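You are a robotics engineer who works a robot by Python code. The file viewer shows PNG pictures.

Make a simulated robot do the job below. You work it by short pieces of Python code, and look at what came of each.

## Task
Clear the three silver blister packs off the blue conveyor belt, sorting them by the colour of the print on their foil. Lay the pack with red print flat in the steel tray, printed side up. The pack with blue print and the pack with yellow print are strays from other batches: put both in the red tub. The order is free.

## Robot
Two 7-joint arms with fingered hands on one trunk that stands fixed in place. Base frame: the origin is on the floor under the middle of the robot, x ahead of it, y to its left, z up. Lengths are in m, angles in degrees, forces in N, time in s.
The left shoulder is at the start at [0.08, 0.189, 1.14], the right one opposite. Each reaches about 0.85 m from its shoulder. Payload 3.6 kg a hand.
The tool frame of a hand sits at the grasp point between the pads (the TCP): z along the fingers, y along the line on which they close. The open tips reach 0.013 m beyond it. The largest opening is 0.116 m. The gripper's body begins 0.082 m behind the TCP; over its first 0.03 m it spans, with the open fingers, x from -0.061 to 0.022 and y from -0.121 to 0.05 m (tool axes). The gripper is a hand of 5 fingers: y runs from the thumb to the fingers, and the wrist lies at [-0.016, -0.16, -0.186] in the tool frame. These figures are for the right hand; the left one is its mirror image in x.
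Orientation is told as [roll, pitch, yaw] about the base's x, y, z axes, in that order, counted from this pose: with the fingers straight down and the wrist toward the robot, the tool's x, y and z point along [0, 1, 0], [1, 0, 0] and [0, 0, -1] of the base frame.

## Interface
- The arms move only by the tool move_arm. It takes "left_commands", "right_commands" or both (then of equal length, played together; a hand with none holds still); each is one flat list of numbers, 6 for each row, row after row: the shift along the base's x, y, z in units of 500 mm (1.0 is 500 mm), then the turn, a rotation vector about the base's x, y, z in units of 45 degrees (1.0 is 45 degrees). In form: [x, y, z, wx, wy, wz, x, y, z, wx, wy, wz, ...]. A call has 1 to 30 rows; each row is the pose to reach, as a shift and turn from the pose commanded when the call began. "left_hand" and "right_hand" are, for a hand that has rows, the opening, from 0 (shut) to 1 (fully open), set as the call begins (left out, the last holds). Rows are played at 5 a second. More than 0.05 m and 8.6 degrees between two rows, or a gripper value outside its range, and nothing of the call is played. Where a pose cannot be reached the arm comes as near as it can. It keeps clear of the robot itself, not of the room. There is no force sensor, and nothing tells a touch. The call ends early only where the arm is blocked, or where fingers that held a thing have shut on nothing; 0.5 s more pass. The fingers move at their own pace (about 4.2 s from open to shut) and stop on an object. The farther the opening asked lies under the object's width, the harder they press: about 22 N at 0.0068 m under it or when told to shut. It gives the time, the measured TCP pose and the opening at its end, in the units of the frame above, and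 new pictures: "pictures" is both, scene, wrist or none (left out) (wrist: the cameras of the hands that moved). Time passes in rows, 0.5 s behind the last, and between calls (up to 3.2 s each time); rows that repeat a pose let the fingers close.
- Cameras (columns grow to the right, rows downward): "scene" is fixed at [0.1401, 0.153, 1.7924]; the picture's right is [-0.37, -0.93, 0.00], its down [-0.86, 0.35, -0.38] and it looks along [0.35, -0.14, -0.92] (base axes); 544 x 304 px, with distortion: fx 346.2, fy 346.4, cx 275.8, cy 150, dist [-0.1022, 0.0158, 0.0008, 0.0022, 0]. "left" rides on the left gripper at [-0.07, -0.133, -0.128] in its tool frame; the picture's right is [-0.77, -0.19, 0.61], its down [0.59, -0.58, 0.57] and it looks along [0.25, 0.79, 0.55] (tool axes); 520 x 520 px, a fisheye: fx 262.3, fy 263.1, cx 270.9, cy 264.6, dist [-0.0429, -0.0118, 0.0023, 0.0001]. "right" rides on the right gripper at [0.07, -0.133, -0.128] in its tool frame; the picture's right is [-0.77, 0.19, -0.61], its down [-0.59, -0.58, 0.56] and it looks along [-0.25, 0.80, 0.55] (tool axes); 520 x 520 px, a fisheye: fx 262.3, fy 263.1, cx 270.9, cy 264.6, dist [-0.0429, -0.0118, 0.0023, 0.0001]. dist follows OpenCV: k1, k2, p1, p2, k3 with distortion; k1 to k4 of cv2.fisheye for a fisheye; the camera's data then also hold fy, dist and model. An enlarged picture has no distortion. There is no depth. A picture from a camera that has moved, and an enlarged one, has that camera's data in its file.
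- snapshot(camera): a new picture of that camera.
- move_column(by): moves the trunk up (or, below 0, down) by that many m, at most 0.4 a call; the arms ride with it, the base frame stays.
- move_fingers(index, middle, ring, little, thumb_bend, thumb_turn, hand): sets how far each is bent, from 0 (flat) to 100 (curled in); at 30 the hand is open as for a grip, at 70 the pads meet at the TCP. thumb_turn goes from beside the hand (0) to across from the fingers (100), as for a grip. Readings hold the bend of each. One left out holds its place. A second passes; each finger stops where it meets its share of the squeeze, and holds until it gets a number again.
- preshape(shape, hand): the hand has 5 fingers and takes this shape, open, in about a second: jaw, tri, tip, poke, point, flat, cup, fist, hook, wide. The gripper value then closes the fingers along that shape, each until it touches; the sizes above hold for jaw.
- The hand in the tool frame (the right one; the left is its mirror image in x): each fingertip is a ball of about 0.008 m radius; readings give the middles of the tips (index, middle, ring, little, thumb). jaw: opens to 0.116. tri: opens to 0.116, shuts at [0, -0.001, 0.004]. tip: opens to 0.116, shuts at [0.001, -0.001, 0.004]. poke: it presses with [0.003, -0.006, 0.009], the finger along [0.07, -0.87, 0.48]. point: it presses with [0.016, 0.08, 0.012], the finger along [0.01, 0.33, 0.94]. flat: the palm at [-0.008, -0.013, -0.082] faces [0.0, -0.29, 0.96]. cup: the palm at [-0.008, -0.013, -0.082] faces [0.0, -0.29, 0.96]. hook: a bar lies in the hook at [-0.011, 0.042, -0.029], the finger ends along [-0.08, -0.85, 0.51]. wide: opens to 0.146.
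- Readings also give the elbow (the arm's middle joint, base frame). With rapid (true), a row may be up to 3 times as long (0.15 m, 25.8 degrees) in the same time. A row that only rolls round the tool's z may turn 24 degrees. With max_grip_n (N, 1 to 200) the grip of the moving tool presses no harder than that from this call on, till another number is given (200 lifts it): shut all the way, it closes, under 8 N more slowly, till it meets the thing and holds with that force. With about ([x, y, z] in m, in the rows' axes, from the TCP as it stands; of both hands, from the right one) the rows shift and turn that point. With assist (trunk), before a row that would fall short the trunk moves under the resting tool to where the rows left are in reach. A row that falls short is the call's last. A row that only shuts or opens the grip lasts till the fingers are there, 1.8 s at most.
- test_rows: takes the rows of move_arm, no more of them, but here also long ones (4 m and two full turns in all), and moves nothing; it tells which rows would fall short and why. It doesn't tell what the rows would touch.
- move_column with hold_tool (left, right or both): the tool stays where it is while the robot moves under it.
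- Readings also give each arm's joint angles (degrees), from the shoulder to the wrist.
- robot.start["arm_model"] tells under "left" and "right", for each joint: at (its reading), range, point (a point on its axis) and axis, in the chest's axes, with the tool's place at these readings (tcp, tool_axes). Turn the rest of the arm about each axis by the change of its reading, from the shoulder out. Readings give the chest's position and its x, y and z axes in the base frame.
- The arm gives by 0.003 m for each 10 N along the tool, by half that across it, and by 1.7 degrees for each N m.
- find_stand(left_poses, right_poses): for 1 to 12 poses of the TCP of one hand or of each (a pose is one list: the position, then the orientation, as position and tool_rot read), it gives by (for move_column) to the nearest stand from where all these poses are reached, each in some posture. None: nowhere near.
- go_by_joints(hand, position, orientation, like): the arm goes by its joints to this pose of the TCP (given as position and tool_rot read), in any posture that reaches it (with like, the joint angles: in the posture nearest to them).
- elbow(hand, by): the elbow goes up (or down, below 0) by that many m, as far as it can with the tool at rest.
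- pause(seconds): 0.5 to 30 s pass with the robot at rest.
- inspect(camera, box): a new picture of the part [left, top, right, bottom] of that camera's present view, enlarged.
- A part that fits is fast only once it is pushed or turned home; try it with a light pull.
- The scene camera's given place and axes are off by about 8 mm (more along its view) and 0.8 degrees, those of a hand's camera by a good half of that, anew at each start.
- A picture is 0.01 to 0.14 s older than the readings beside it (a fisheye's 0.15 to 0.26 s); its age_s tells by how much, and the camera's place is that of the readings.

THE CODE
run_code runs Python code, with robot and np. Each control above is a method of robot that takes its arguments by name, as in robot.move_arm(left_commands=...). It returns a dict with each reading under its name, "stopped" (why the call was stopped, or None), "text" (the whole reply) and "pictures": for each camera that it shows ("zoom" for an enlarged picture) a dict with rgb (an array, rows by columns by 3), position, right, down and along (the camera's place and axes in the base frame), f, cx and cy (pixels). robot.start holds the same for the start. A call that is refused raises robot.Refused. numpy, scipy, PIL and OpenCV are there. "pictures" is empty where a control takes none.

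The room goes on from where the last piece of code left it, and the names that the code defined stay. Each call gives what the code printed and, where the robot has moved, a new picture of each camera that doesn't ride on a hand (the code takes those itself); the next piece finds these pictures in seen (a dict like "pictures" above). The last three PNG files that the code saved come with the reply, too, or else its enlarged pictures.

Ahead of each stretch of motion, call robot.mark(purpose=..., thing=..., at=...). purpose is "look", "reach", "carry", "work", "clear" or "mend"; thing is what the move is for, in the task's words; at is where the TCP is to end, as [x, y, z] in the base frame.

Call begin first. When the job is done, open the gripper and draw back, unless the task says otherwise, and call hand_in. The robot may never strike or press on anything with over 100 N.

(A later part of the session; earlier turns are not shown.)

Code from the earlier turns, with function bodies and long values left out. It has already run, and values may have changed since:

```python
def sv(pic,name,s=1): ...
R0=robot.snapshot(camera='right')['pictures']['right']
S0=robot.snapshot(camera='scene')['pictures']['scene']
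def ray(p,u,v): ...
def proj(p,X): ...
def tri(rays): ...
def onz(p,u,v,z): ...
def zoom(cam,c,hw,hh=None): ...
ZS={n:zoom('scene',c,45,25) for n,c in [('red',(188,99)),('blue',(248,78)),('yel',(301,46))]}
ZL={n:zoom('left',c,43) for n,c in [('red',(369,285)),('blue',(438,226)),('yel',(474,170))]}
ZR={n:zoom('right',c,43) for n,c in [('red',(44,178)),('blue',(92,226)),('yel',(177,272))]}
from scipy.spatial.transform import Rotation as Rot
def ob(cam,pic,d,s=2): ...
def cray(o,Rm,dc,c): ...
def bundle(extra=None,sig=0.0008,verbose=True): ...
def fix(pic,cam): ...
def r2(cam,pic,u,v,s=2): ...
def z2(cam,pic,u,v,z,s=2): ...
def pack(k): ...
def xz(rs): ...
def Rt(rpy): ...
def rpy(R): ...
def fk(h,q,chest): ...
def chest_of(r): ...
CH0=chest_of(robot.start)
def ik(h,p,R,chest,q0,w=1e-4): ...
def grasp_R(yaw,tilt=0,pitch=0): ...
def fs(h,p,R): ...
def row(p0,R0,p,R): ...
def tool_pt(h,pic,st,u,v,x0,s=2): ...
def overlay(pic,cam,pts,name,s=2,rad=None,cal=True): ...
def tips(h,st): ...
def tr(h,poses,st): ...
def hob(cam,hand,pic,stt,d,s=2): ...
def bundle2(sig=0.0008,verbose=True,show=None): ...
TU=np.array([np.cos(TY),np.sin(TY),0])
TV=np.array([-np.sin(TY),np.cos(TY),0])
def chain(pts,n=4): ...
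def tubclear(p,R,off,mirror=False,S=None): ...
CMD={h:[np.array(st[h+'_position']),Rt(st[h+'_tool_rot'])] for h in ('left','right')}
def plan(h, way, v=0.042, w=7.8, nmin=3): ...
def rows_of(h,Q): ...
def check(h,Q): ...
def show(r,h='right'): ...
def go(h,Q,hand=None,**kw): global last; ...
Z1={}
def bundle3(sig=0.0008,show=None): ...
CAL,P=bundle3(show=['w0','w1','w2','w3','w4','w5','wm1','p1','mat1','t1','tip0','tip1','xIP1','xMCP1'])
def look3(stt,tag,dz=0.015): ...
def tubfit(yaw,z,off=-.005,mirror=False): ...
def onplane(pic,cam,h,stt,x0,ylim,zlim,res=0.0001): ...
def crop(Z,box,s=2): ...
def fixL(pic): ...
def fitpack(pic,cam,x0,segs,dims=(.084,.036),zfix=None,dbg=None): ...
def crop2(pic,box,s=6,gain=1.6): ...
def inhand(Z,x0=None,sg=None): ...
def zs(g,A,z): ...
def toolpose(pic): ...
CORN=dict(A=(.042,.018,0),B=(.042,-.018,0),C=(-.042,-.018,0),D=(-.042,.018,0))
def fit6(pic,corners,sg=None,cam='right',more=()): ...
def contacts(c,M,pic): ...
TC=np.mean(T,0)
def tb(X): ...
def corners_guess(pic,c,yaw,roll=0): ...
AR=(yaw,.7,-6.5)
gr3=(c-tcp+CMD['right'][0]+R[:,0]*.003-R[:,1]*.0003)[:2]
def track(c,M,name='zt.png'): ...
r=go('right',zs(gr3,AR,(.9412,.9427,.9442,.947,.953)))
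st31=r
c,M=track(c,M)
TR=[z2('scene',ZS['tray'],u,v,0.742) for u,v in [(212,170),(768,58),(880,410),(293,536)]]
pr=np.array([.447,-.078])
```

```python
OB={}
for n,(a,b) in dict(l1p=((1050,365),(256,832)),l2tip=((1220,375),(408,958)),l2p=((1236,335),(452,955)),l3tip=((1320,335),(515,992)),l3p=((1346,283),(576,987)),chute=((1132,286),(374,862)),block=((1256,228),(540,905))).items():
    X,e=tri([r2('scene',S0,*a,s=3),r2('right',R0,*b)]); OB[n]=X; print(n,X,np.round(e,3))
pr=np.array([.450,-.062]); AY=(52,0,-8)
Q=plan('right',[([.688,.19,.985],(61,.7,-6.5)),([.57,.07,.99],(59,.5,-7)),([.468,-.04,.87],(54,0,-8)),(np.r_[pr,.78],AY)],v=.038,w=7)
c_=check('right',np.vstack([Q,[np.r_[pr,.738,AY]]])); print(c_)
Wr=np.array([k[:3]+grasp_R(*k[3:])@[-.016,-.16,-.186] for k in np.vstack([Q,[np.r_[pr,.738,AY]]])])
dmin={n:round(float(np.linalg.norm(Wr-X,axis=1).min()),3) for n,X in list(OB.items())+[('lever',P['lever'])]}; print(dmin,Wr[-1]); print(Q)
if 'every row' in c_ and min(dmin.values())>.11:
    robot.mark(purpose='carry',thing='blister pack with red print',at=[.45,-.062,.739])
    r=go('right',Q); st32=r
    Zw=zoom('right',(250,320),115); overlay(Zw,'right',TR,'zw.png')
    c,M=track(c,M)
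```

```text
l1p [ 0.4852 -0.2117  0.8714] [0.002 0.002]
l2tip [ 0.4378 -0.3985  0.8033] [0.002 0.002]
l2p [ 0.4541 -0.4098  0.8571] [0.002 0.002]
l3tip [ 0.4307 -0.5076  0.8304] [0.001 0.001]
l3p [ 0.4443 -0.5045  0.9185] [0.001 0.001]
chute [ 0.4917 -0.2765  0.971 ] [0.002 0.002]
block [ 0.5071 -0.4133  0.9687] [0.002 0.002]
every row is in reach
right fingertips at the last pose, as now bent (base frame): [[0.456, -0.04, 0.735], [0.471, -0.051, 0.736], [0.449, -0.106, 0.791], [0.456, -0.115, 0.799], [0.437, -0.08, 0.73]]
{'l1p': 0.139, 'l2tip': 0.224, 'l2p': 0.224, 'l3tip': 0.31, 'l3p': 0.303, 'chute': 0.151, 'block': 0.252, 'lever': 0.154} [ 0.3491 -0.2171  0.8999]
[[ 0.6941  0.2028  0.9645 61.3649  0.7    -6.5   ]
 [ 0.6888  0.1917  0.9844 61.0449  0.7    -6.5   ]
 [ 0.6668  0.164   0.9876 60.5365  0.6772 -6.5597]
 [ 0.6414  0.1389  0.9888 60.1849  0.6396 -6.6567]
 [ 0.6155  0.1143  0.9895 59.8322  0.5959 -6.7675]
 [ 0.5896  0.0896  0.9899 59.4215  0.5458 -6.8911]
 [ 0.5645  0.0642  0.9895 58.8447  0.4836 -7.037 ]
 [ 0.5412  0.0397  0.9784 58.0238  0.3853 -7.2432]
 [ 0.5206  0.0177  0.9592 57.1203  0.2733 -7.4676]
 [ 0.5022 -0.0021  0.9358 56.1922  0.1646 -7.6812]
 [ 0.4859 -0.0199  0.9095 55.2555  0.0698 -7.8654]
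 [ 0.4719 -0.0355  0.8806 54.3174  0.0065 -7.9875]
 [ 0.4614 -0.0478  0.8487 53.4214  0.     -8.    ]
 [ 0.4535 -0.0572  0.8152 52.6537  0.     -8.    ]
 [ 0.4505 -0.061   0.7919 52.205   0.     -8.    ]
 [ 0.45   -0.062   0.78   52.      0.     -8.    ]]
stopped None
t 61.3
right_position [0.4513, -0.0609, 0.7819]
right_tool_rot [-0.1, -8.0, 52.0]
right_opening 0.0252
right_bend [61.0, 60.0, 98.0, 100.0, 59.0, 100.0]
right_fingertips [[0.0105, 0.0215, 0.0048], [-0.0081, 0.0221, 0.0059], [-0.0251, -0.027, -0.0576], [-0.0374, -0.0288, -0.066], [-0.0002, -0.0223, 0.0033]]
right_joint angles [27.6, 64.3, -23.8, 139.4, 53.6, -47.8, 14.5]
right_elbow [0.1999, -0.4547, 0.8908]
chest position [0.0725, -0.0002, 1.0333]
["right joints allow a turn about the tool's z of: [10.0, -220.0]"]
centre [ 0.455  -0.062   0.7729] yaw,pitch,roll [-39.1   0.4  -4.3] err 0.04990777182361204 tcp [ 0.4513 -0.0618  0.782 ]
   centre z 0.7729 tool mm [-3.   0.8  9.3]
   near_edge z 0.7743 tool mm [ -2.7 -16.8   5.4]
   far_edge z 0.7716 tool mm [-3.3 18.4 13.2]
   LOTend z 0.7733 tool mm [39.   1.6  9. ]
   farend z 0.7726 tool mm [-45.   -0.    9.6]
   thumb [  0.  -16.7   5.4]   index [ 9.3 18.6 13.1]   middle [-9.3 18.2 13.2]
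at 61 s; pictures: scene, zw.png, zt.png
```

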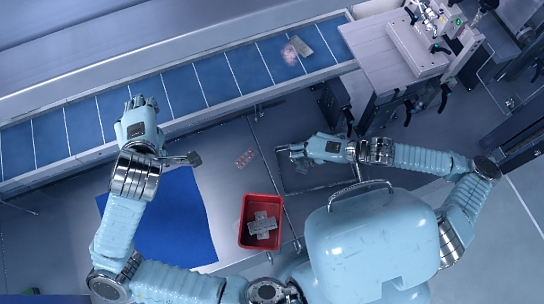

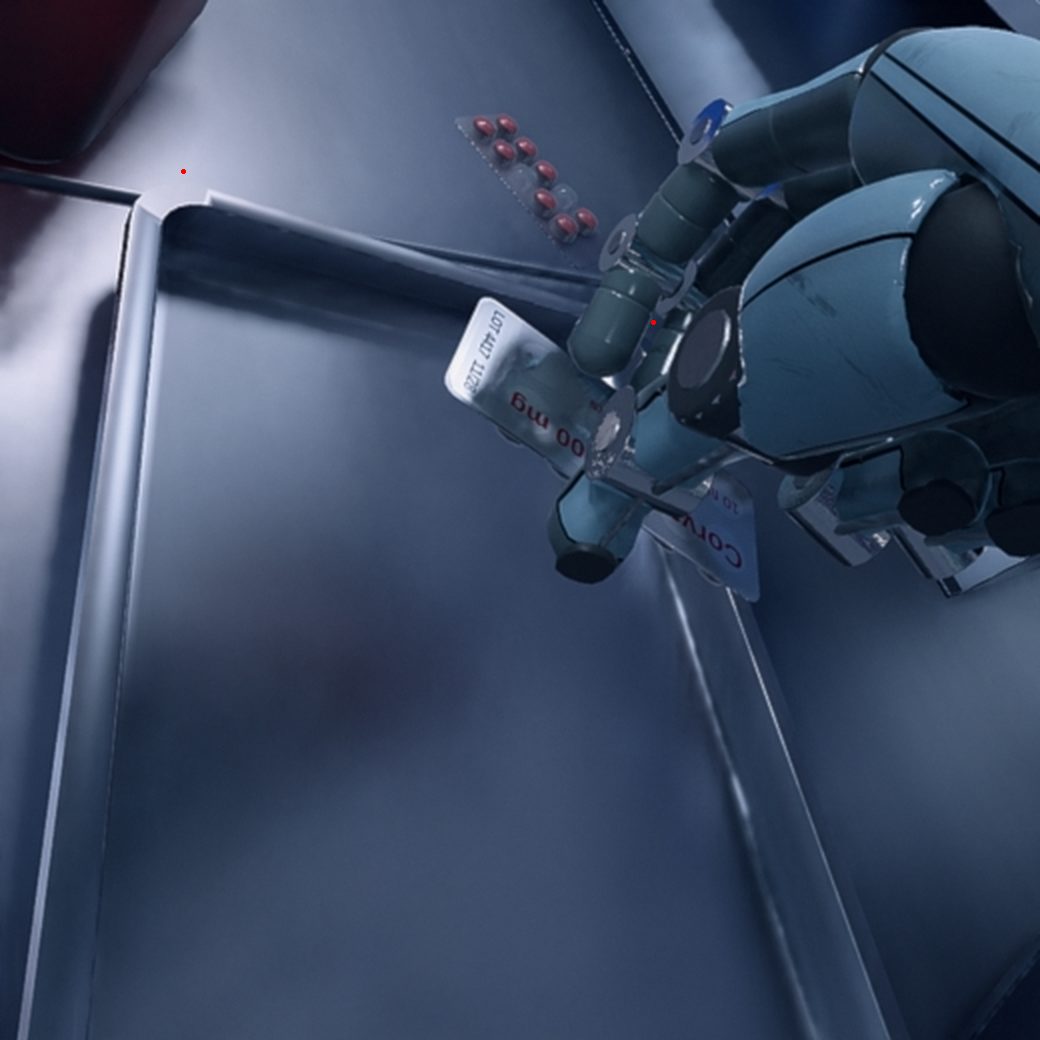

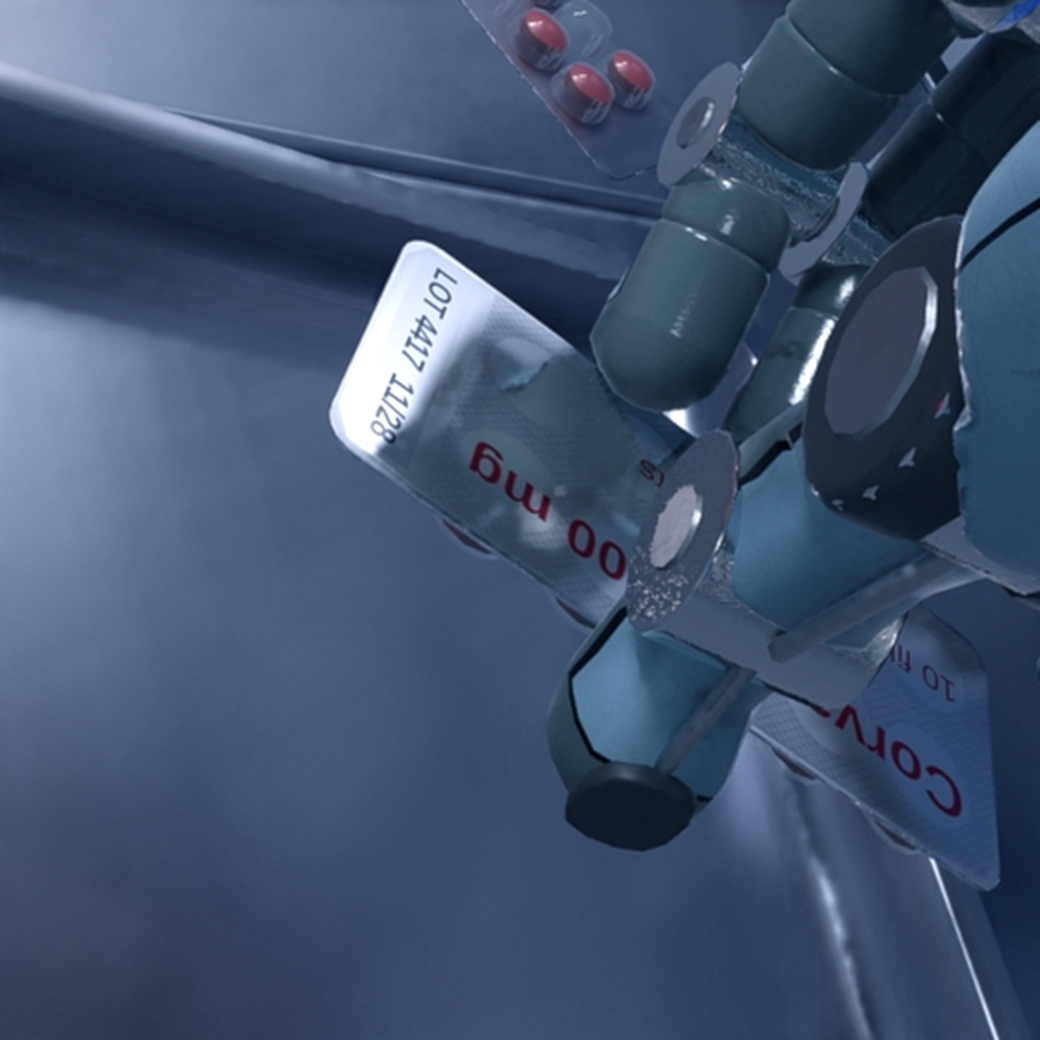

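```python
r=go('right',zs(pr,AY,(.770,.753,.742,.7372))); st33=r
c,M=track(c,M,'z33.png')
if r['stopped'] is None and abs(r['right_position'][2]-.739)<.004:
    robot.mark(purpose='clear',thing='blister pack with red print',at=[.45,-.062,.80])
    r=go('right',zs(pr,AY,(.7372,.7372,.745,.768,.80)),hand=.40,max_grip_n=8); st34=r
    Zw=zoom('right',(235,335),100); sv(Zw,'zw.png',2)
```

```text
stopped None
t 62.4
right_position [0.4506, -0.062, 0.7393]
right_tool_rot [-0.3, -8.4, 52.1]
right_opening 0.0253
right_bend [61.0, 60.0, 98.0, 100.0, 59.0, 100.0]
right_fingertips [[0.0105, 0.0215, 0.0048], [-0.0081, 0.0221, 0.0059], [-0.0251, -0.027, -0.0576], [-0.0374, -0.0288, -0.066], [-0.0002, -0.0223, 0.0033]]
right_joint angles [23.4, 61.5, -27.5, 135.9, 48.7, -43.1, 10.5]
right_elbow [0.1795, -0.4518, 0.8739]
chest position [0.072, -0.0002, 1.0337]
["right joints allow a turn about the tool's z of: [20.0, -230.0]"]
centre [ 0.4559 -0.0609  0.7313] yaw,pitch,roll [-39.1  -0.4  -3.1] err 0.07261214648963607 tcp [ 0.4513 -0.0615  0.7407]
   centre z 0.7313 tool mm [-3.2  1.9  9.8]
   near_edge z 0.7322 tool mm [ -2.8 -15.8   6.2]
   far_edge z 0.7303 tool mm [-3.5 19.5 13.4]
   LOTend z 0.731 tool mm [38.8  2.7 10. ]
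   farend z 0.7316 tool mm [-45.2   1.1   9.6]
   thumb [  0.  -15.7   6.3]   index [ 9.3 19.8 13.4]   middle [-9.3 19.4 13.3]

stopped None
t 64.6
right_position [0.4481, -0.0651, 0.799]
right_tool_rot [-0.3, -7.9, 51.9]
right_opening 0.0477
right_bend [54.0, 54.0, 95.0, 96.0, 53.0, 100.0]
right_fingertips [[0.01, 0.0315, 0.0051], [-0.0089, 0.0317, 0.0049], [-0.0256, -0.0275, -0.0514], [-0.0369, -0.0297, -0.0598], [0.0, -0.032, 0.0046]]
right_joint angles [28.9, 66.5, -21.8, 141.0, 56.4, -48.9, 16.1]
right_elbow [0.2024, -0.4609, 0.9048]
chest position [0.0717, 0.0001, 1.0325]
["right joints allow a turn about the tool's z of: [0.0, -220.0]"]
at 65 s; pictures: scene, z33.png, zw.png
```

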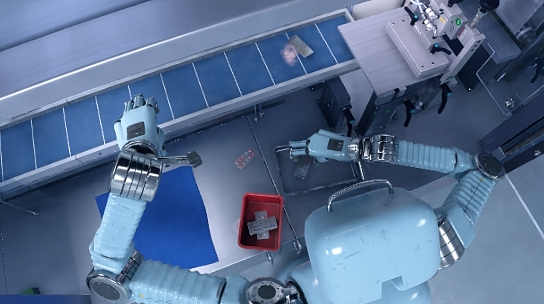

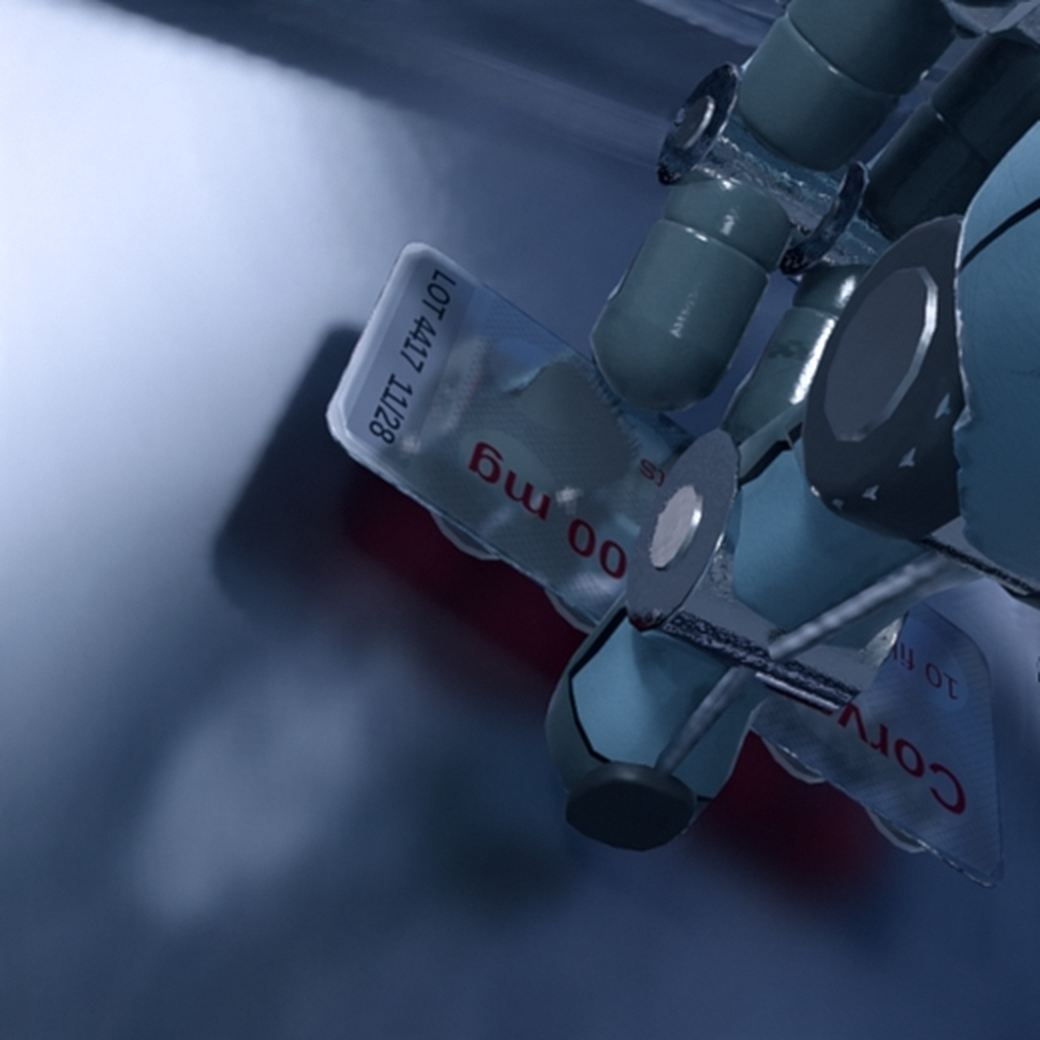

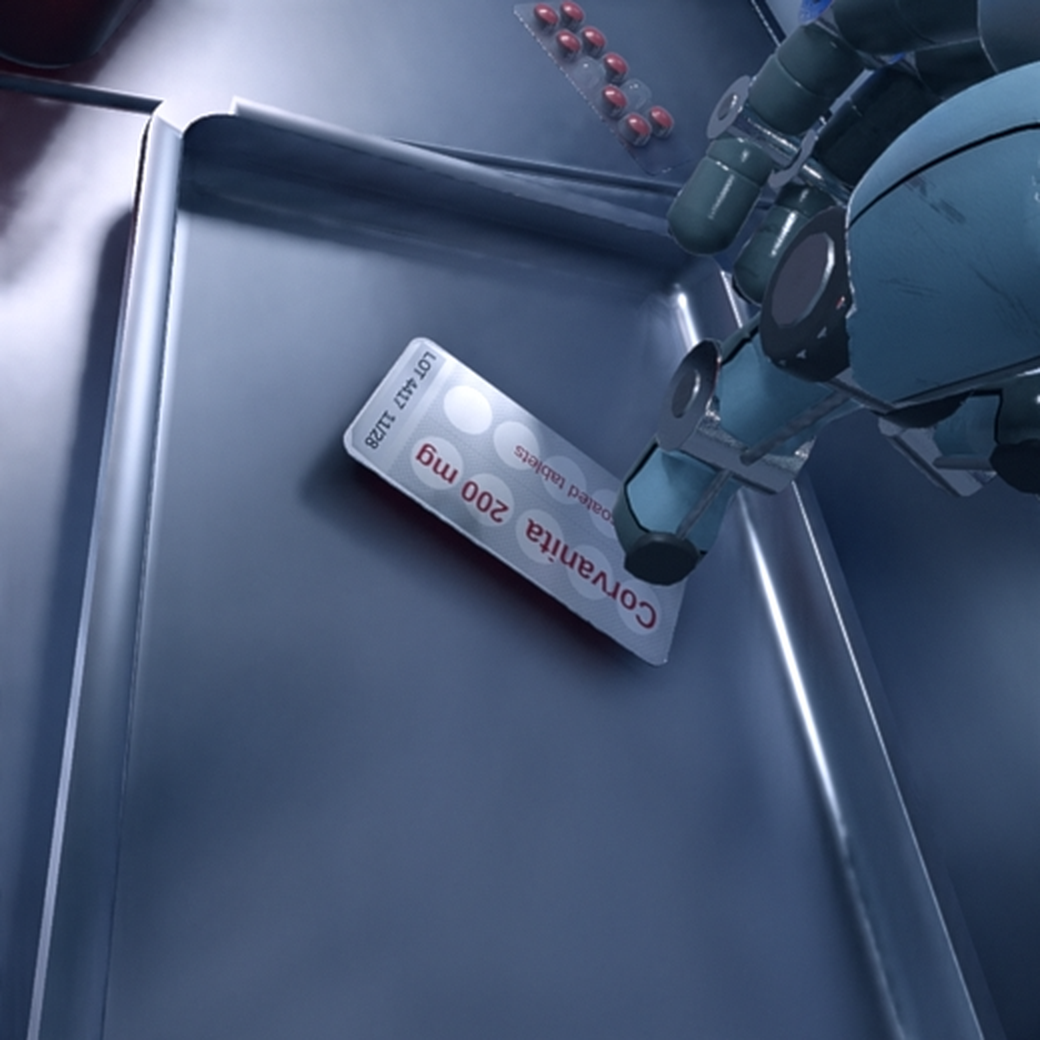

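```python
cy=pack('y')[0]; AG=(-73,.7,-6.5); R=grasp_R(-73)
for off in (.003,0,-.004,-.008,-.012,-.016):
    gy=(cy+R[:,0]*off-R[:,1]*.0003)[:2]
    Q=plan('right',[([.49,-.05,.92],(50,0,-7)),([.59,-.06,1.005],(24,0,-6.5)),([.68,-.11,1.015],(-30,.5,-6.5)),(np.r_[gy-[.006,-.004],.985],(-69,.7,-6.5)),(np.r_[gy,.955],AG)],w=8.3)
    print(off,len(Q),check('right',np.vstack([Q,[np.r_[gy,.938,AG]]])).split('\n')[0])
    q=st34['right_joint angles']; E=[]
    for k in Q: q,e,ea=ik('right',k[:3],grasp_R(*k[3:]),chest_of(st34),q,w=1e-3); E.append(np.r_[fk('right',q,chest_of(st34))[2][[3,5]].ravel(),q[3],q[5]])
    print(q.round(0),e)
print(np.array(E).round(2)); print(Q.round(3))
```

```text
0.003 21 every row is in reach
[ 111.   16.  -67.   24.   31. -106.   92.] 3.32415975057886e-06
0 21 every row is in reach
[ 111.   18.  -68.   28.   33. -108.   94.] 1.966331594312531e-06
-0.004 21 every row is in reach
[ 110.   20.  -69.   33.   35. -109.   96.] 1.2724498580386852e-06
-0.008 21 every row is in reach
[ 110.   22.  -71.   36.   37. -111.   97.] 9.368104316203561e-07
-0.012 21 every row is in reach
[ 110.   24.  -72.   40.   39. -112.   99.] 7.428793552006719e-07
-0.016 21 every row is in reach
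[ 110.   25.  -74.   43.   41. -113.  100.] 6.170349382807469e-07
[[   0.21   -0.46    0.91    0.35   -0.21    0.98  141.15  -51.12]
 [   0.23   -0.46    0.92    0.36   -0.21    1.    141.35  -54.57]
 [   0.26   -0.45    0.94    0.37   -0.2     1.04  139.63  -59.29]
 [   0.28   -0.44    0.96    0.38   -0.2     1.08  135.9   -63.49]
 [   0.3    -0.43    0.98    0.4    -0.19    1.12  131.53  -68.18]
 [   0.33   -0.41    1.      0.41   -0.18    1.14  127.27  -74.01]
 [   0.35   -0.4     1.01    0.42   -0.16    1.16  123.37  -79.76]
 [   0.36   -0.38    1.02    0.43   -0.15    1.17  120.45  -84.94]
 [   0.37   -0.37    1.03    0.44   -0.13    1.18  118.1   -90.04]
 [   0.38   -0.35    1.03    0.45   -0.11    1.18  115.41  -95.24]
 [   0.39   -0.34    1.04    0.46   -0.09    1.18  112.16 -100.32]
 [   0.4    -0.32    1.05    0.47   -0.07    1.18  108.22 -105.11]
 [   0.41   -0.3     1.05    0.49   -0.06    1.18  103.47 -109.45]
 [   0.41   -0.29    1.06    0.51   -0.04    1.18   97.8  -113.21]
 [   0.42   -0.27    1.07    0.53   -0.03    1.18   91.24 -115.  ]
 [   0.42   -0.26    1.09    0.55   -0.02    1.18   84.08 -115.  ]
 [   0.42   -0.24    1.11    0.58   -0.01    1.17   75.89 -115.  ]
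 [   0.42   -0.22    1.11    0.6    -0.      1.17   66.16 -115.  ]
 [   0.42   -0.19    1.11    0.63    0.      1.16   53.78 -115.  ]
 [   0.42   -0.17    1.1     0.65    0.      1.14   44.92 -113.48]
 [   0.43   -0.16    1.09    0.66    0.      1.12   42.61 -112.66]]
[[  0.452  -0.06    0.814  51.978   0.     -7.878]
 [  0.457  -0.056   0.84   51.799   0.     -7.64 ]
 [  0.47   -0.052   0.879  51.188   0.     -7.308]
 [  0.488  -0.05    0.916  50.138   0.     -7.025]
 [  0.513  -0.051   0.949  46.291   0.     -6.813]
 [  0.543  -0.054   0.977  38.959   0.     -6.645]
 [  0.571  -0.057   0.997  30.797   0.     -6.536]
 [  0.593  -0.061   1.006  22.636   0.001  -6.5  ]
 [  0.611  -0.066   1.008  14.474   0.037  -6.5  ]
 [  0.627  -0.073   1.011   6.312   0.109  -6.5  ]
 [  0.64   -0.08    1.012  -1.849   0.2    -6.5  ]
 [  0.653  -0.088   1.014 -10.01    0.298  -6.5  ]
 [  0.664  -0.097   1.015 -18.172   0.393  -6.5  ]
 [  0.675  -0.106   1.015 -26.333   0.473  -6.5  ]
 [  0.686  -0.115   1.015 -34.495   0.529  -6.5  ]
 [  0.695  -0.126   1.012 -42.656   0.579  -6.5  ]
 [  0.704  -0.137   1.008 -50.818   0.626  -6.5  ]
 [  0.712  -0.148   1.001 -58.98    0.668  -6.5  ]
 [  0.721  -0.159   0.989 -67.142   0.698  -6.5  ]
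 [  0.728  -0.164   0.969 -71.798   0.7    -6.5  ]
 [  0.73   -0.165   0.955 -73.      0.7    -6.5  ]]
at 65 s; pictures: scene
```

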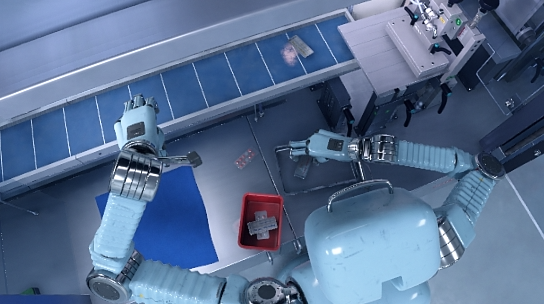

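```python
gy=(cy+R[:,0]*0.0-R[:,1]*.0003)[:2]
Q=plan('right',[([.485,-.045,.92],(50,0,-7)),([.585,-.05,1.005],(24,0,-6.5)),([.68,-.105,1.015],(-30,.5,-6.5)),(np.r_[gy-[.008,-.005],.985],(-69,.7,-6.5)),(np.r_[gy,.955],AG)],w=8.3)
c_=check('right',np.vstack([Q,[np.r_[gy,.938,AG]]])); print(c_)
if 'every row' in c_:
    robot.mark(purpose='reach',thing='blister pack with yellow print',at=[float(gy[0]),float(gy[1]),.941])
    r=go('right',Q,hand=.345); st35=r
    Z35=zoom('right',(245,315),65); overlay(Z35,'right',[P['y'+k] for k in 'ABCD'],'z35.png')
    c,M=track(None,None)
    Zs=zoom('scene',(301,46),62,35); sv(Zs,'zs.png',2)
```

```text
every row is in reach
right fingertips at the last pose, as now bent (base frame): [[0.764, -0.188, 0.936], [0.746, -0.194, 0.936], [0.711, -0.137, 0.985], [0.699, -0.138, 0.993], [0.736, -0.13, 0.929]]
stopped None
t 69.4
right_position [0.743, -0.162, 0.9562]
right_tool_rot [0.7, -6.7, -73.3]
right_opening 0.039
right_bend [56.0, 56.0, 95.0, 96.0, 57.0, 100.0]
right_fingertips [[0.0103, 0.0277, 0.0053], [-0.0087, 0.0282, 0.0056], [-0.0244, -0.0269, -0.0511], [-0.0369, -0.0297, -0.0598], [-0.0005, -0.0275, 0.0041]]
right_joint angles [113.9, 19.8, -83.1, 30.1, 48.8, -105.8, 97.7]
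right_elbow [0.4232, -0.1281, 1.0982]
chest position [0.0717, 0.0003, 1.0328]
["right joints allow a turn about the tool's z of: [0.0, -140.0]"]
centre [ 0.7422 -0.1684  0.9482] yaw,pitch,roll [-164.3   -1.3    8.7] err 0.17690561150189055 tcp [ 0.7455 -0.1639  0.9567]
   centre z 0.9482 tool mm [-4.5  2.3  8.8]
   near_edge z 0.9455 tool mm [ -4.3 -15.7   9.4]
   far_edge z 0.951 tool mm [-4.8 20.3  8.1]
   LOTend z 0.9473 tool mm [37.4  2.9 10.2]
   farend z 0.9492 tool mm [-46.5   1.7   7.3]
   thumb [  0.  -15.6   9.6]   index [ 9.3 20.5  8.6]   middle [-9.3 20.2  8. ]
at 69 s; pictures: scene, z35.png, zt.png, zs.png
```

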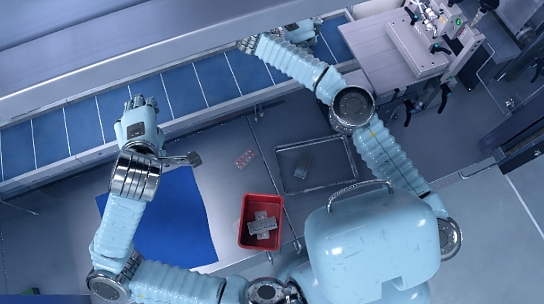

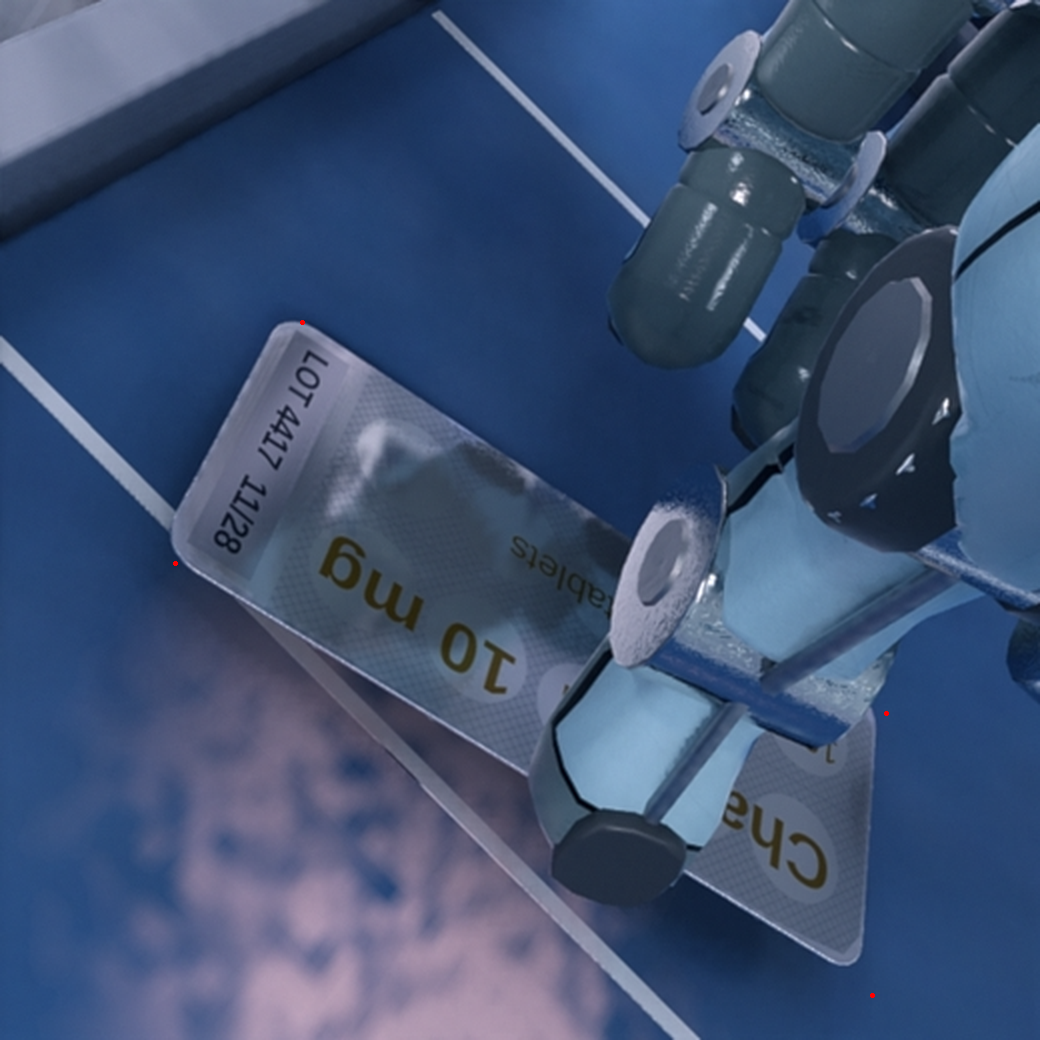

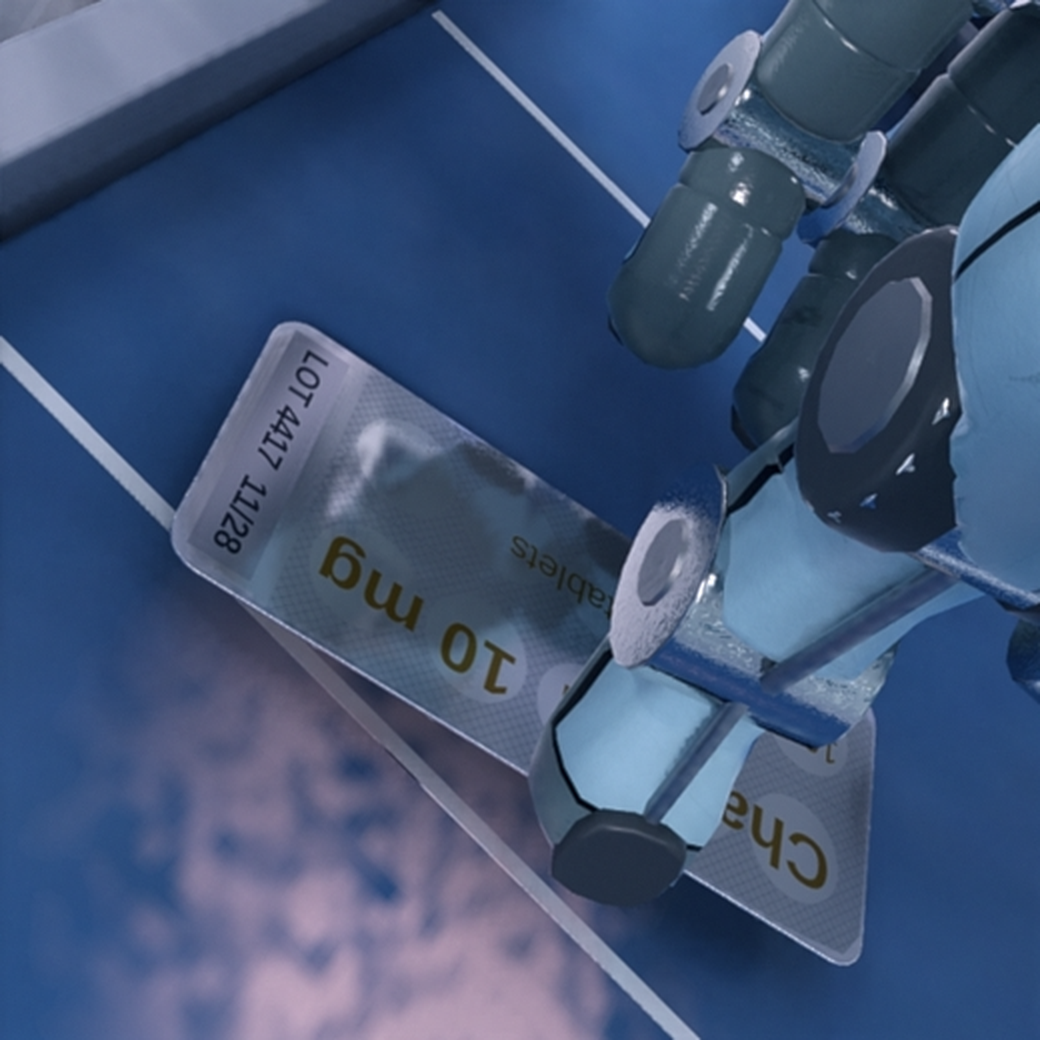

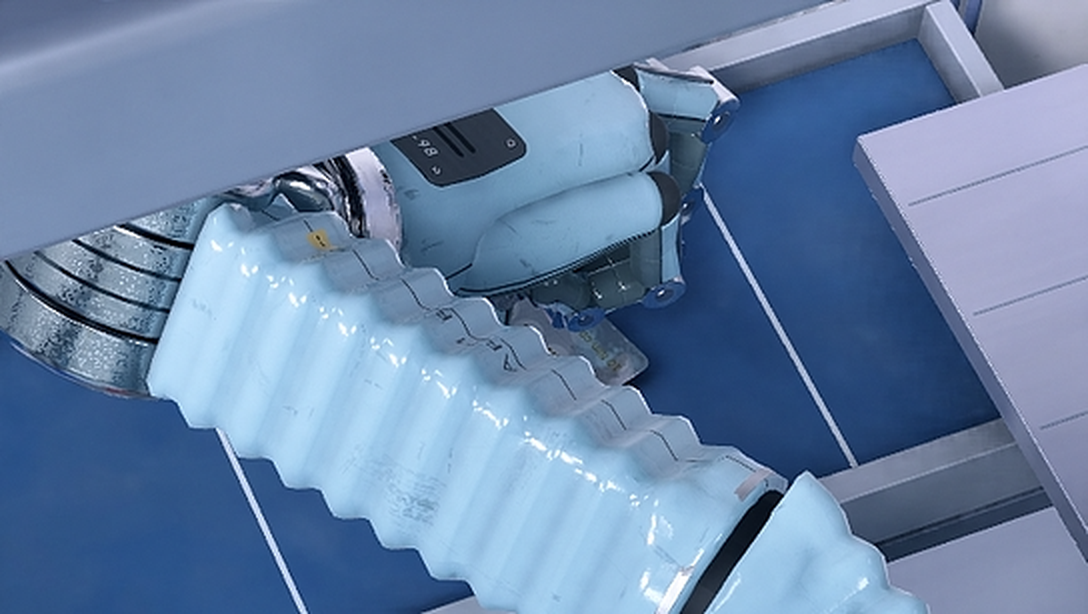

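```python
c,M=fit6(Z35,dict(D=(286,311),C=(161,546),B=(859,975),A=(877,705))); contacts(c,M,Z35)
print(fk('right',st35['right_joint angles'],chest_of(st35))[0],CMD['right'][0])
```

```text
centre [ 0.7471 -0.1612  0.9328] yaw,pitch,roll [-162.8    0.1    0.5] err 0.006487396997392758 tcp [ 0.7455 -0.1639  0.9567]
   centre z 0.9328 tool mm [ 2.1 -4.9 23.6]
   near_edge z 0.9326 tool mm [  1.9 -22.8  21.7]
   far_edge z 0.9329 tool mm [ 2.2 13.  25.5]
   LOTend z 0.9329 tool mm [44.1 -5.3 23.9]
   farend z 0.9326 tool mm [-39.9  -4.6  23.3]
   thumb [  0.  -22.8  21.7]   index [ 9.3 12.9 25.6]   middle [-9.3 13.1 25.4]
[ 0.7436 -0.1618  0.9565] [ 0.7451 -0.1601  0.955 ]
at 69 s; pictures: none, as the robot has not moved
```

```python
gy2=gy+[.0015,.003]; AG=(-72.6,.6,-6.4)
Q=zs(gy2,AG,(.951,.9445,.9398,.9376)); c_=check('right',Q); print(c_.split('\n')[0])
r=go('right',Q); st36=r
Z36=zoom('right',(245,315),65); sv(Z36,'z36.png',2)
c,M=fit6(Z36,corners_guess(Z36,c,-162.8)); contacts(c,M,Z36)
```

```text
every row is in reach
stopped None
t 70.5
right_position [0.7469, -0.1583, 0.9397]
right_tool_rot [0.8, -6.6, -72.8]
right_opening 0.0386
right_bend [56.0, 56.0, 95.0, 96.0, 57.0, 100.0]
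right_fingertips [[0.0103, 0.0277, 0.0053], [-0.0087, 0.0282, 0.0056], [-0.0244, -0.0269, -0.0511], [-0.0369, -0.0297, -0.0598], [-0.0005, -0.0275, 0.0041]]
right_joint angles [112.3, 19.5, -82.8, 31.0, 48.2, -105.1, 99.2]
right_elbow [0.4245, -0.1326, 1.0893]
chest position [0.0713, 0.0004, 1.0329]
["right joints allow a turn about the tool's z of: [0.0, -140.0]"]
centre [ 0.7471 -0.1604  0.9328] yaw,pitch,roll [-164.5    1.    -2.1] err 0.10713522140209583 tcp [ 0.7465 -0.1585  0.9394]
   centre z 0.9328 tool mm [-0.1  1.3  6.8]
   near_edge z 0.9335 tool mm [  0.5 -16.5   4.1]
   far_edge z 0.9322 tool mm [-0.6 19.1  9.5]
   LOTend z 0.9336 tool mm [41.9  2.5  6.8]
   farend z 0.9321 tool mm [-42.   -0.    6.8]
   thumb [  0.  -16.5   4.1]   index [ 9.3 19.4  9.5]   middle [-9.3 18.8  9.5]
at 71 s; pictures: scene, z36.png
```

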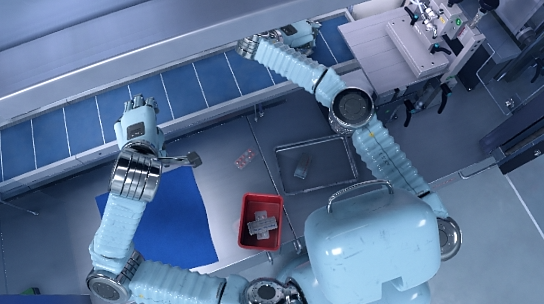

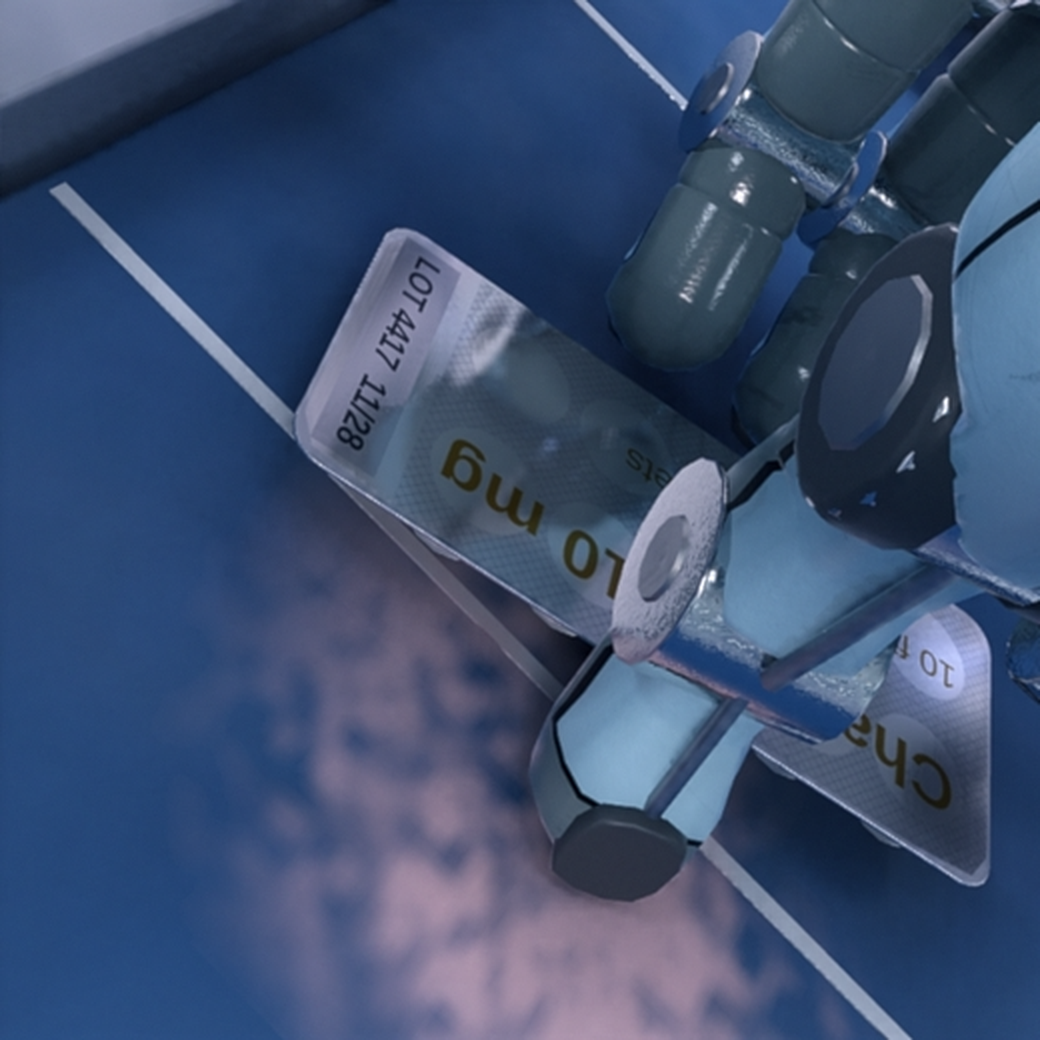

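```python
c,M=fit6(Z36,dict(D=(395,217),C=(285,437),B=(988,896),A=(992,634))); contacts(c,M,Z36)
def track(name='zt.png',xo=0):
    Z=zoom('right',(245,315),65); sv(Z,name,2); q=fix(Z,'right')
    import io,contextlib
    best=None; tcp,R=toolpose(Z)
    for zc,roll,yc in ((8,-6.8,-1),(8,-6.8,.5),(7.8,-8.4,0),(8,-9,1),(8.5,-12,1.2),(9,-11.3,1),(8.5,-12,-.3),(10,-6.5,0),(12,-6.5,0),(15,-6.5,0),(18,-6.5,0)):
      for dx in (-.7,.7):
        cc=tcp+R@np.array([xo+dx,yc,zc])/1000; MM=R@np.diag([-1,1,-1.])@Rot.from_euler('x',roll,degrees=True).as_matrix()
        buf=io.StringIO()
        with contextlib.redirect_stdout(buf):
            a,b=fit6(Z,{k:tuple((proj(q,cc+MM@np.array(v))[0]+.5)*2-.5) for k,v in CORN.items()}); contacts(a,b,Z)
        e=float(buf.getvalue().split('err ')[1].split()[0])
        if best is None or e<best[0]: best=(e,a,b,buf.getvalue())
    print(best[3]); return best[1],best[2]
r=go('right',zs(gy2,AG,(.9378,)*4),hand=.2,max_grip_n=3); st37=r
c,M=track()
```

```text
centre [ 0.7463 -0.1588  0.932 ] yaw,pitch,roll [-162.8    0.2    0.2] err 0.029940227793770827 tcp [ 0.7465 -0.1585  0.9394]
   centre z 0.932 tool mm [-0.3 -0.6  7.4]
   near_edge z 0.9319 tool mm [ -0.3 -18.5   5.5]
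   far_edge z 0.932 tool mm [-0.4 17.3  9.4]
   LOTend z 0.9321 tool mm [41.7 -0.6  7.9]
   farend z 0.9318 tool mm [-42.3  -0.6   7. ]
   thumb [  0.  -18.5   5.5]   index [ 9.3 17.3  9.5]   middle [-9.3 17.3  9.3]
stopped None
t 71.9
right_position [0.7445, -0.1582, 0.9407]
right_tool_rot [0.7, -6.7, -72.8]
right_opening 0.0312
right_bend [59.0, 59.0, 98.0, 99.0, 59.0, 100.0]
right_fingertips [[0.0105, 0.0245, 0.0049], [-0.0088, 0.0242, 0.0047], [-0.0246, -0.0269, -0.0577], [-0.0368, -0.0286, -0.0669], [-0.0002, -0.0244, 0.0047]]
right_joint angles [112.3, 19.2, -82.8, 30.6, 48.2, -105.0, 99.0]
right_elbow [0.422, -0.1301, 1.0886]
chest position [0.0713, 0.0005, 1.0329]
["right joints allow a turn about the tool's z of: [0.0, -140.0]"]
centre [ 0.7464 -0.1598  0.9321] yaw,pitch,roll [-163.1    0.1    0.3] err 0.01955869066111622 tcp [ 0.7465 -0.1589  0.9389]
   centre z 0.9321 tool mm [-0.5  0.1  6.9]
   near_edge z 0.932 tool mm [ -0.3 -17.8   4.9]
   far_edge z 0.9321 tool mm [-0.6 17.9  8.9]
   LOTend z 0.9322 tool mm [41.5  0.3  7.3]
   farend z 0.9319 tool mm [-42.5  -0.2   6.5]
   thumb [  0.  -17.8   4.9]   index [ 9.3 18.   9. ]   middle [-9.3 17.9  8.8]
at 72 s; pictures: scene, zt.png
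```

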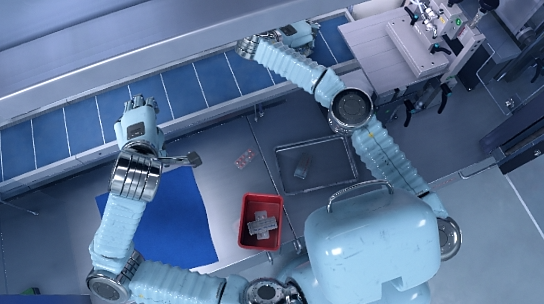

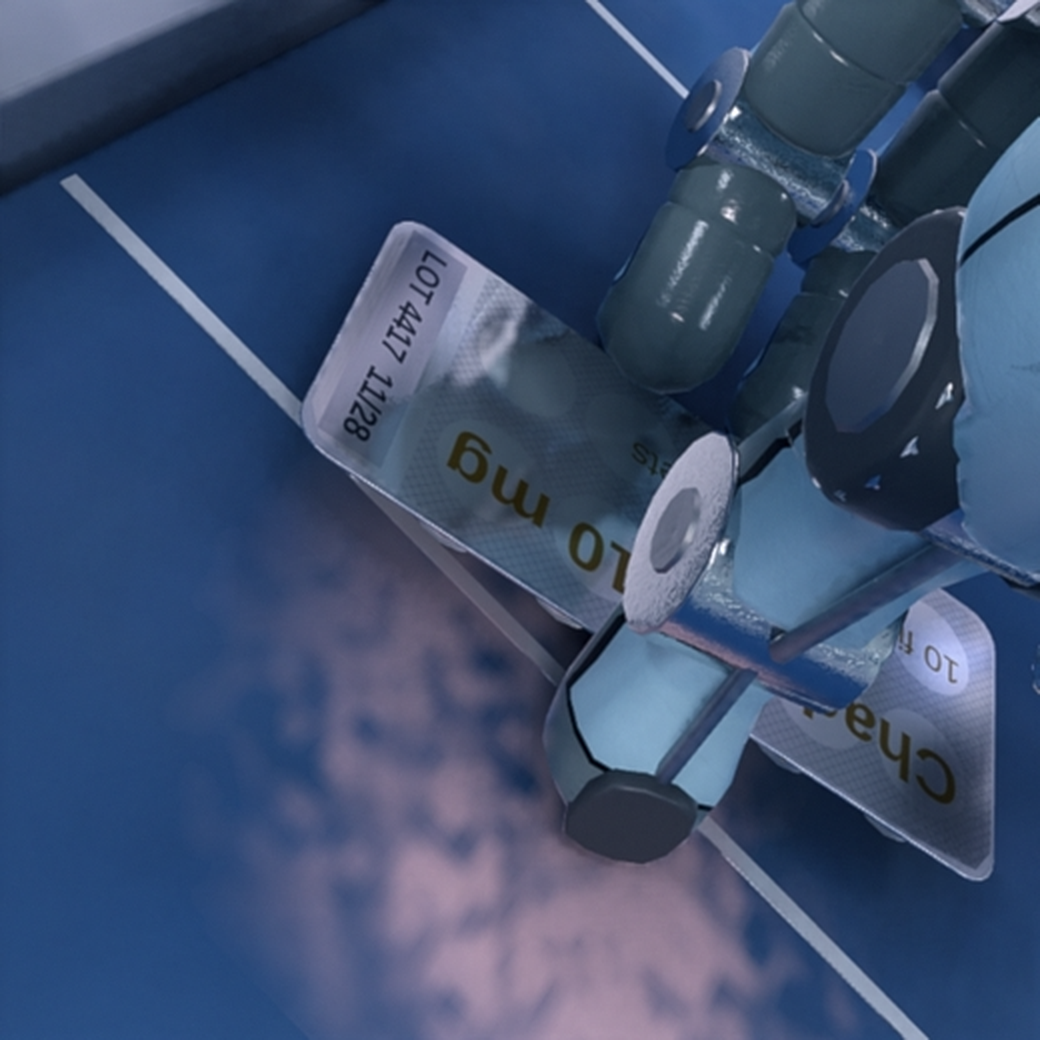

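```python
robot.mark(purpose='carry',thing='blister pack with yellow print',at=[.32,.135,.758])
r=go('right',zs(gy2,AG,(.9396,.9408,.942,.9433,.9458,.952))); st38=r
c,M=track(xo=-.4)
```

```text
stopped None
t 73.5
right_position [0.7464, -0.1565, 0.9518]
right_tool_rot [0.5, -6.6, -72.7]
right_opening 0.0286
right_bend [60.0, 59.0, 98.0, 99.0, 60.0, 100.0]
right_fingertips [[0.0092, 0.0221, 0.0051], [-0.01, 0.0224, 0.0048], [-0.0267, -0.0264, -0.058], [-0.0368, -0.0286, -0.0669], [0.0002, -0.0224, 0.0028]]
right_joint angles [113.5, 18.5, -82.5, 28.2, 48.0, -104.9, 97.0]
right_elbow [0.4215, -0.1309, 1.0941]
chest position [0.0717, 0.0004, 1.0328]
["right joints allow a turn about the tool's z of: [0.0, -140.0]"]
centre [ 0.7464 -0.1618  0.9456] yaw,pitch,roll [-164.3    1.    -5.6] err 0.024423642054660286 tcp [ 0.7462 -0.1595  0.9538]
   centre z 0.9456 tool mm [-0.6  1.2  8.4]
   near_edge z 0.9473 tool mm [ -0.1 -16.4   4.5]
   far_edge z 0.9438 tool mm [-1.1 18.8 12.2]
   LOTend z 0.9463 tool mm [41.4  2.4  8.1]
   farend z 0.9448 tool mm [-42.6   0.1   8.7]
   thumb [  0.  -16.4   4.5]   index [ 9.3 19.1 12.1]   middle [-9.3 18.6 12.3]
at 74 s; pictures: scene, zt.png
```

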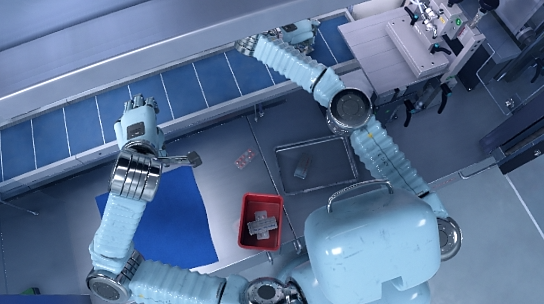

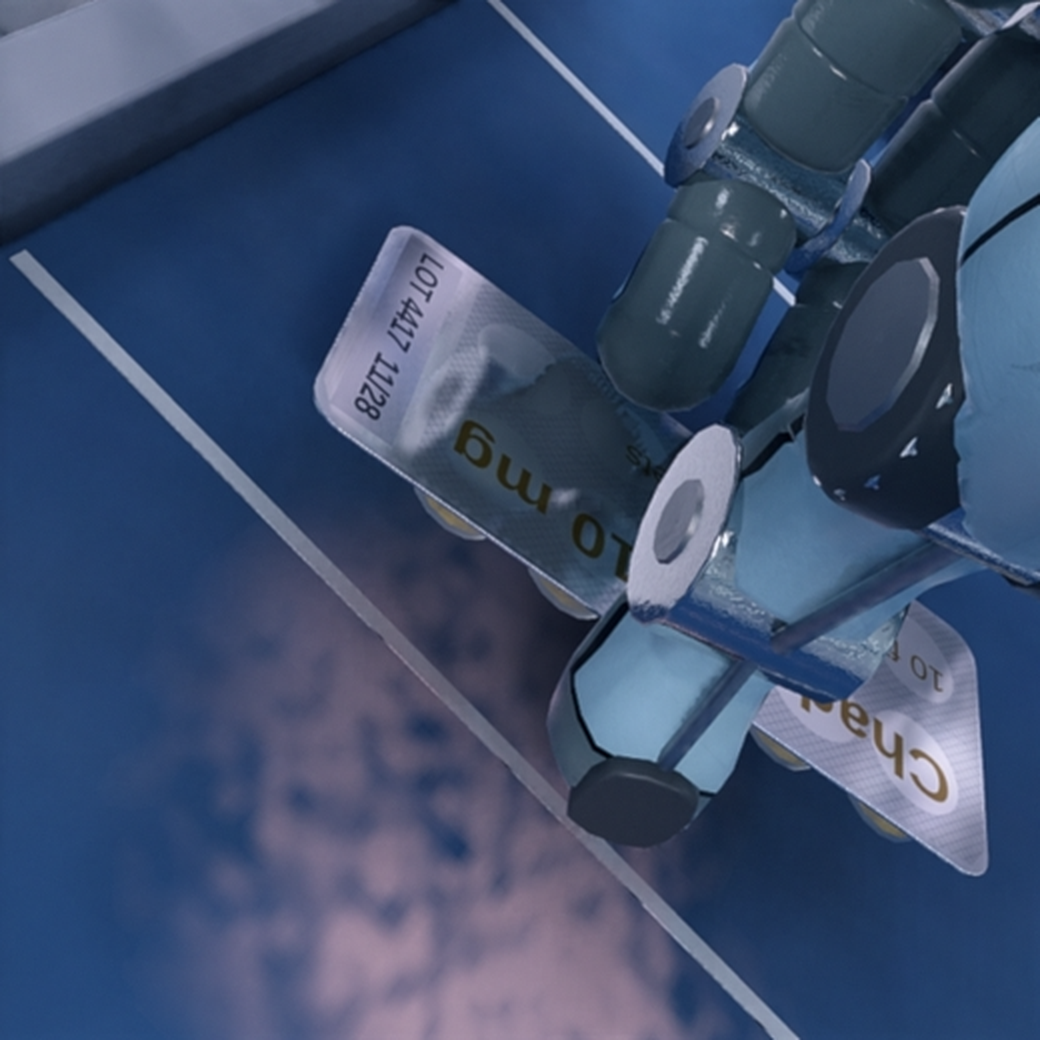

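```python
pt=(TC+TU*-.010+TV*.001)[:2]
for y in (0,15,30):
    Q=plan('right',[([.735,-.145,.985],(-68,.6,-6.4)),([.66,-.06,.995],(-20,0,-5)),([.55,.05,.985],(y/2+15,0,-3)),([.375,.122,.89],(y+6,0,-1)),(np.r_[pt,.825],(y,0,0))],v=.04,w=8)
    print(y,len(Q),check('right',np.vstack([Q,[np.r_[pt,.79,y,-2,0]],[np.r_[pt,.757,y,-3,-1]]])).split('\n')[0])
Q=plan('right',[([.735,-.145,.985],(-68,.6,-6.4)),([.69,-.07,.995],(-22,0,-5))],v=.04,w=8); print(len(Q),check('right',Q).split('\n')[0])
print(ik('right',Q[-1][:3],grasp_R(*Q[-1][3:]),CH0,st38['right_joint angles']))
```

```text
0 22 right hand would fall short: row 20, 21, 22, 23, 24 (row 20: the arm would meet the robot's body; short by 0.024 m and 2.0 degrees; the last pose is in reach with the trunk moved by 0.1 m; with assist the robot looks for a place from which the rows are in reach)
15 23 right hand would fall short: row 21, 22, 23, 24, 25 (row 21: the arm would meet the robot's body; short by 0.004 m and 0.0 degrees; the last pose is in reach with the trunk moved by 0.05 m; with assist the robot looks for a place from which the rows are in reach)
30 23 right hand would fall short: row 21, 22, 23 (row 21: joint 4, 6 at its end (1 is at the shoulder); short by 0.03 m and 1.0 degrees; another posture of the arm reaches the last pose; with assist the robot looks for a place from which the rows are in reach)
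9 every row is in reach
(array([ 99.9248,  42.398 , -81.746 ,  89.2505,  45.6029, -85.259 ,
        94.3805]), np.float64(6.178081096155342e-08), np.float64(1.1005108607585714e-05))
at 74 s; pictures: scene
```

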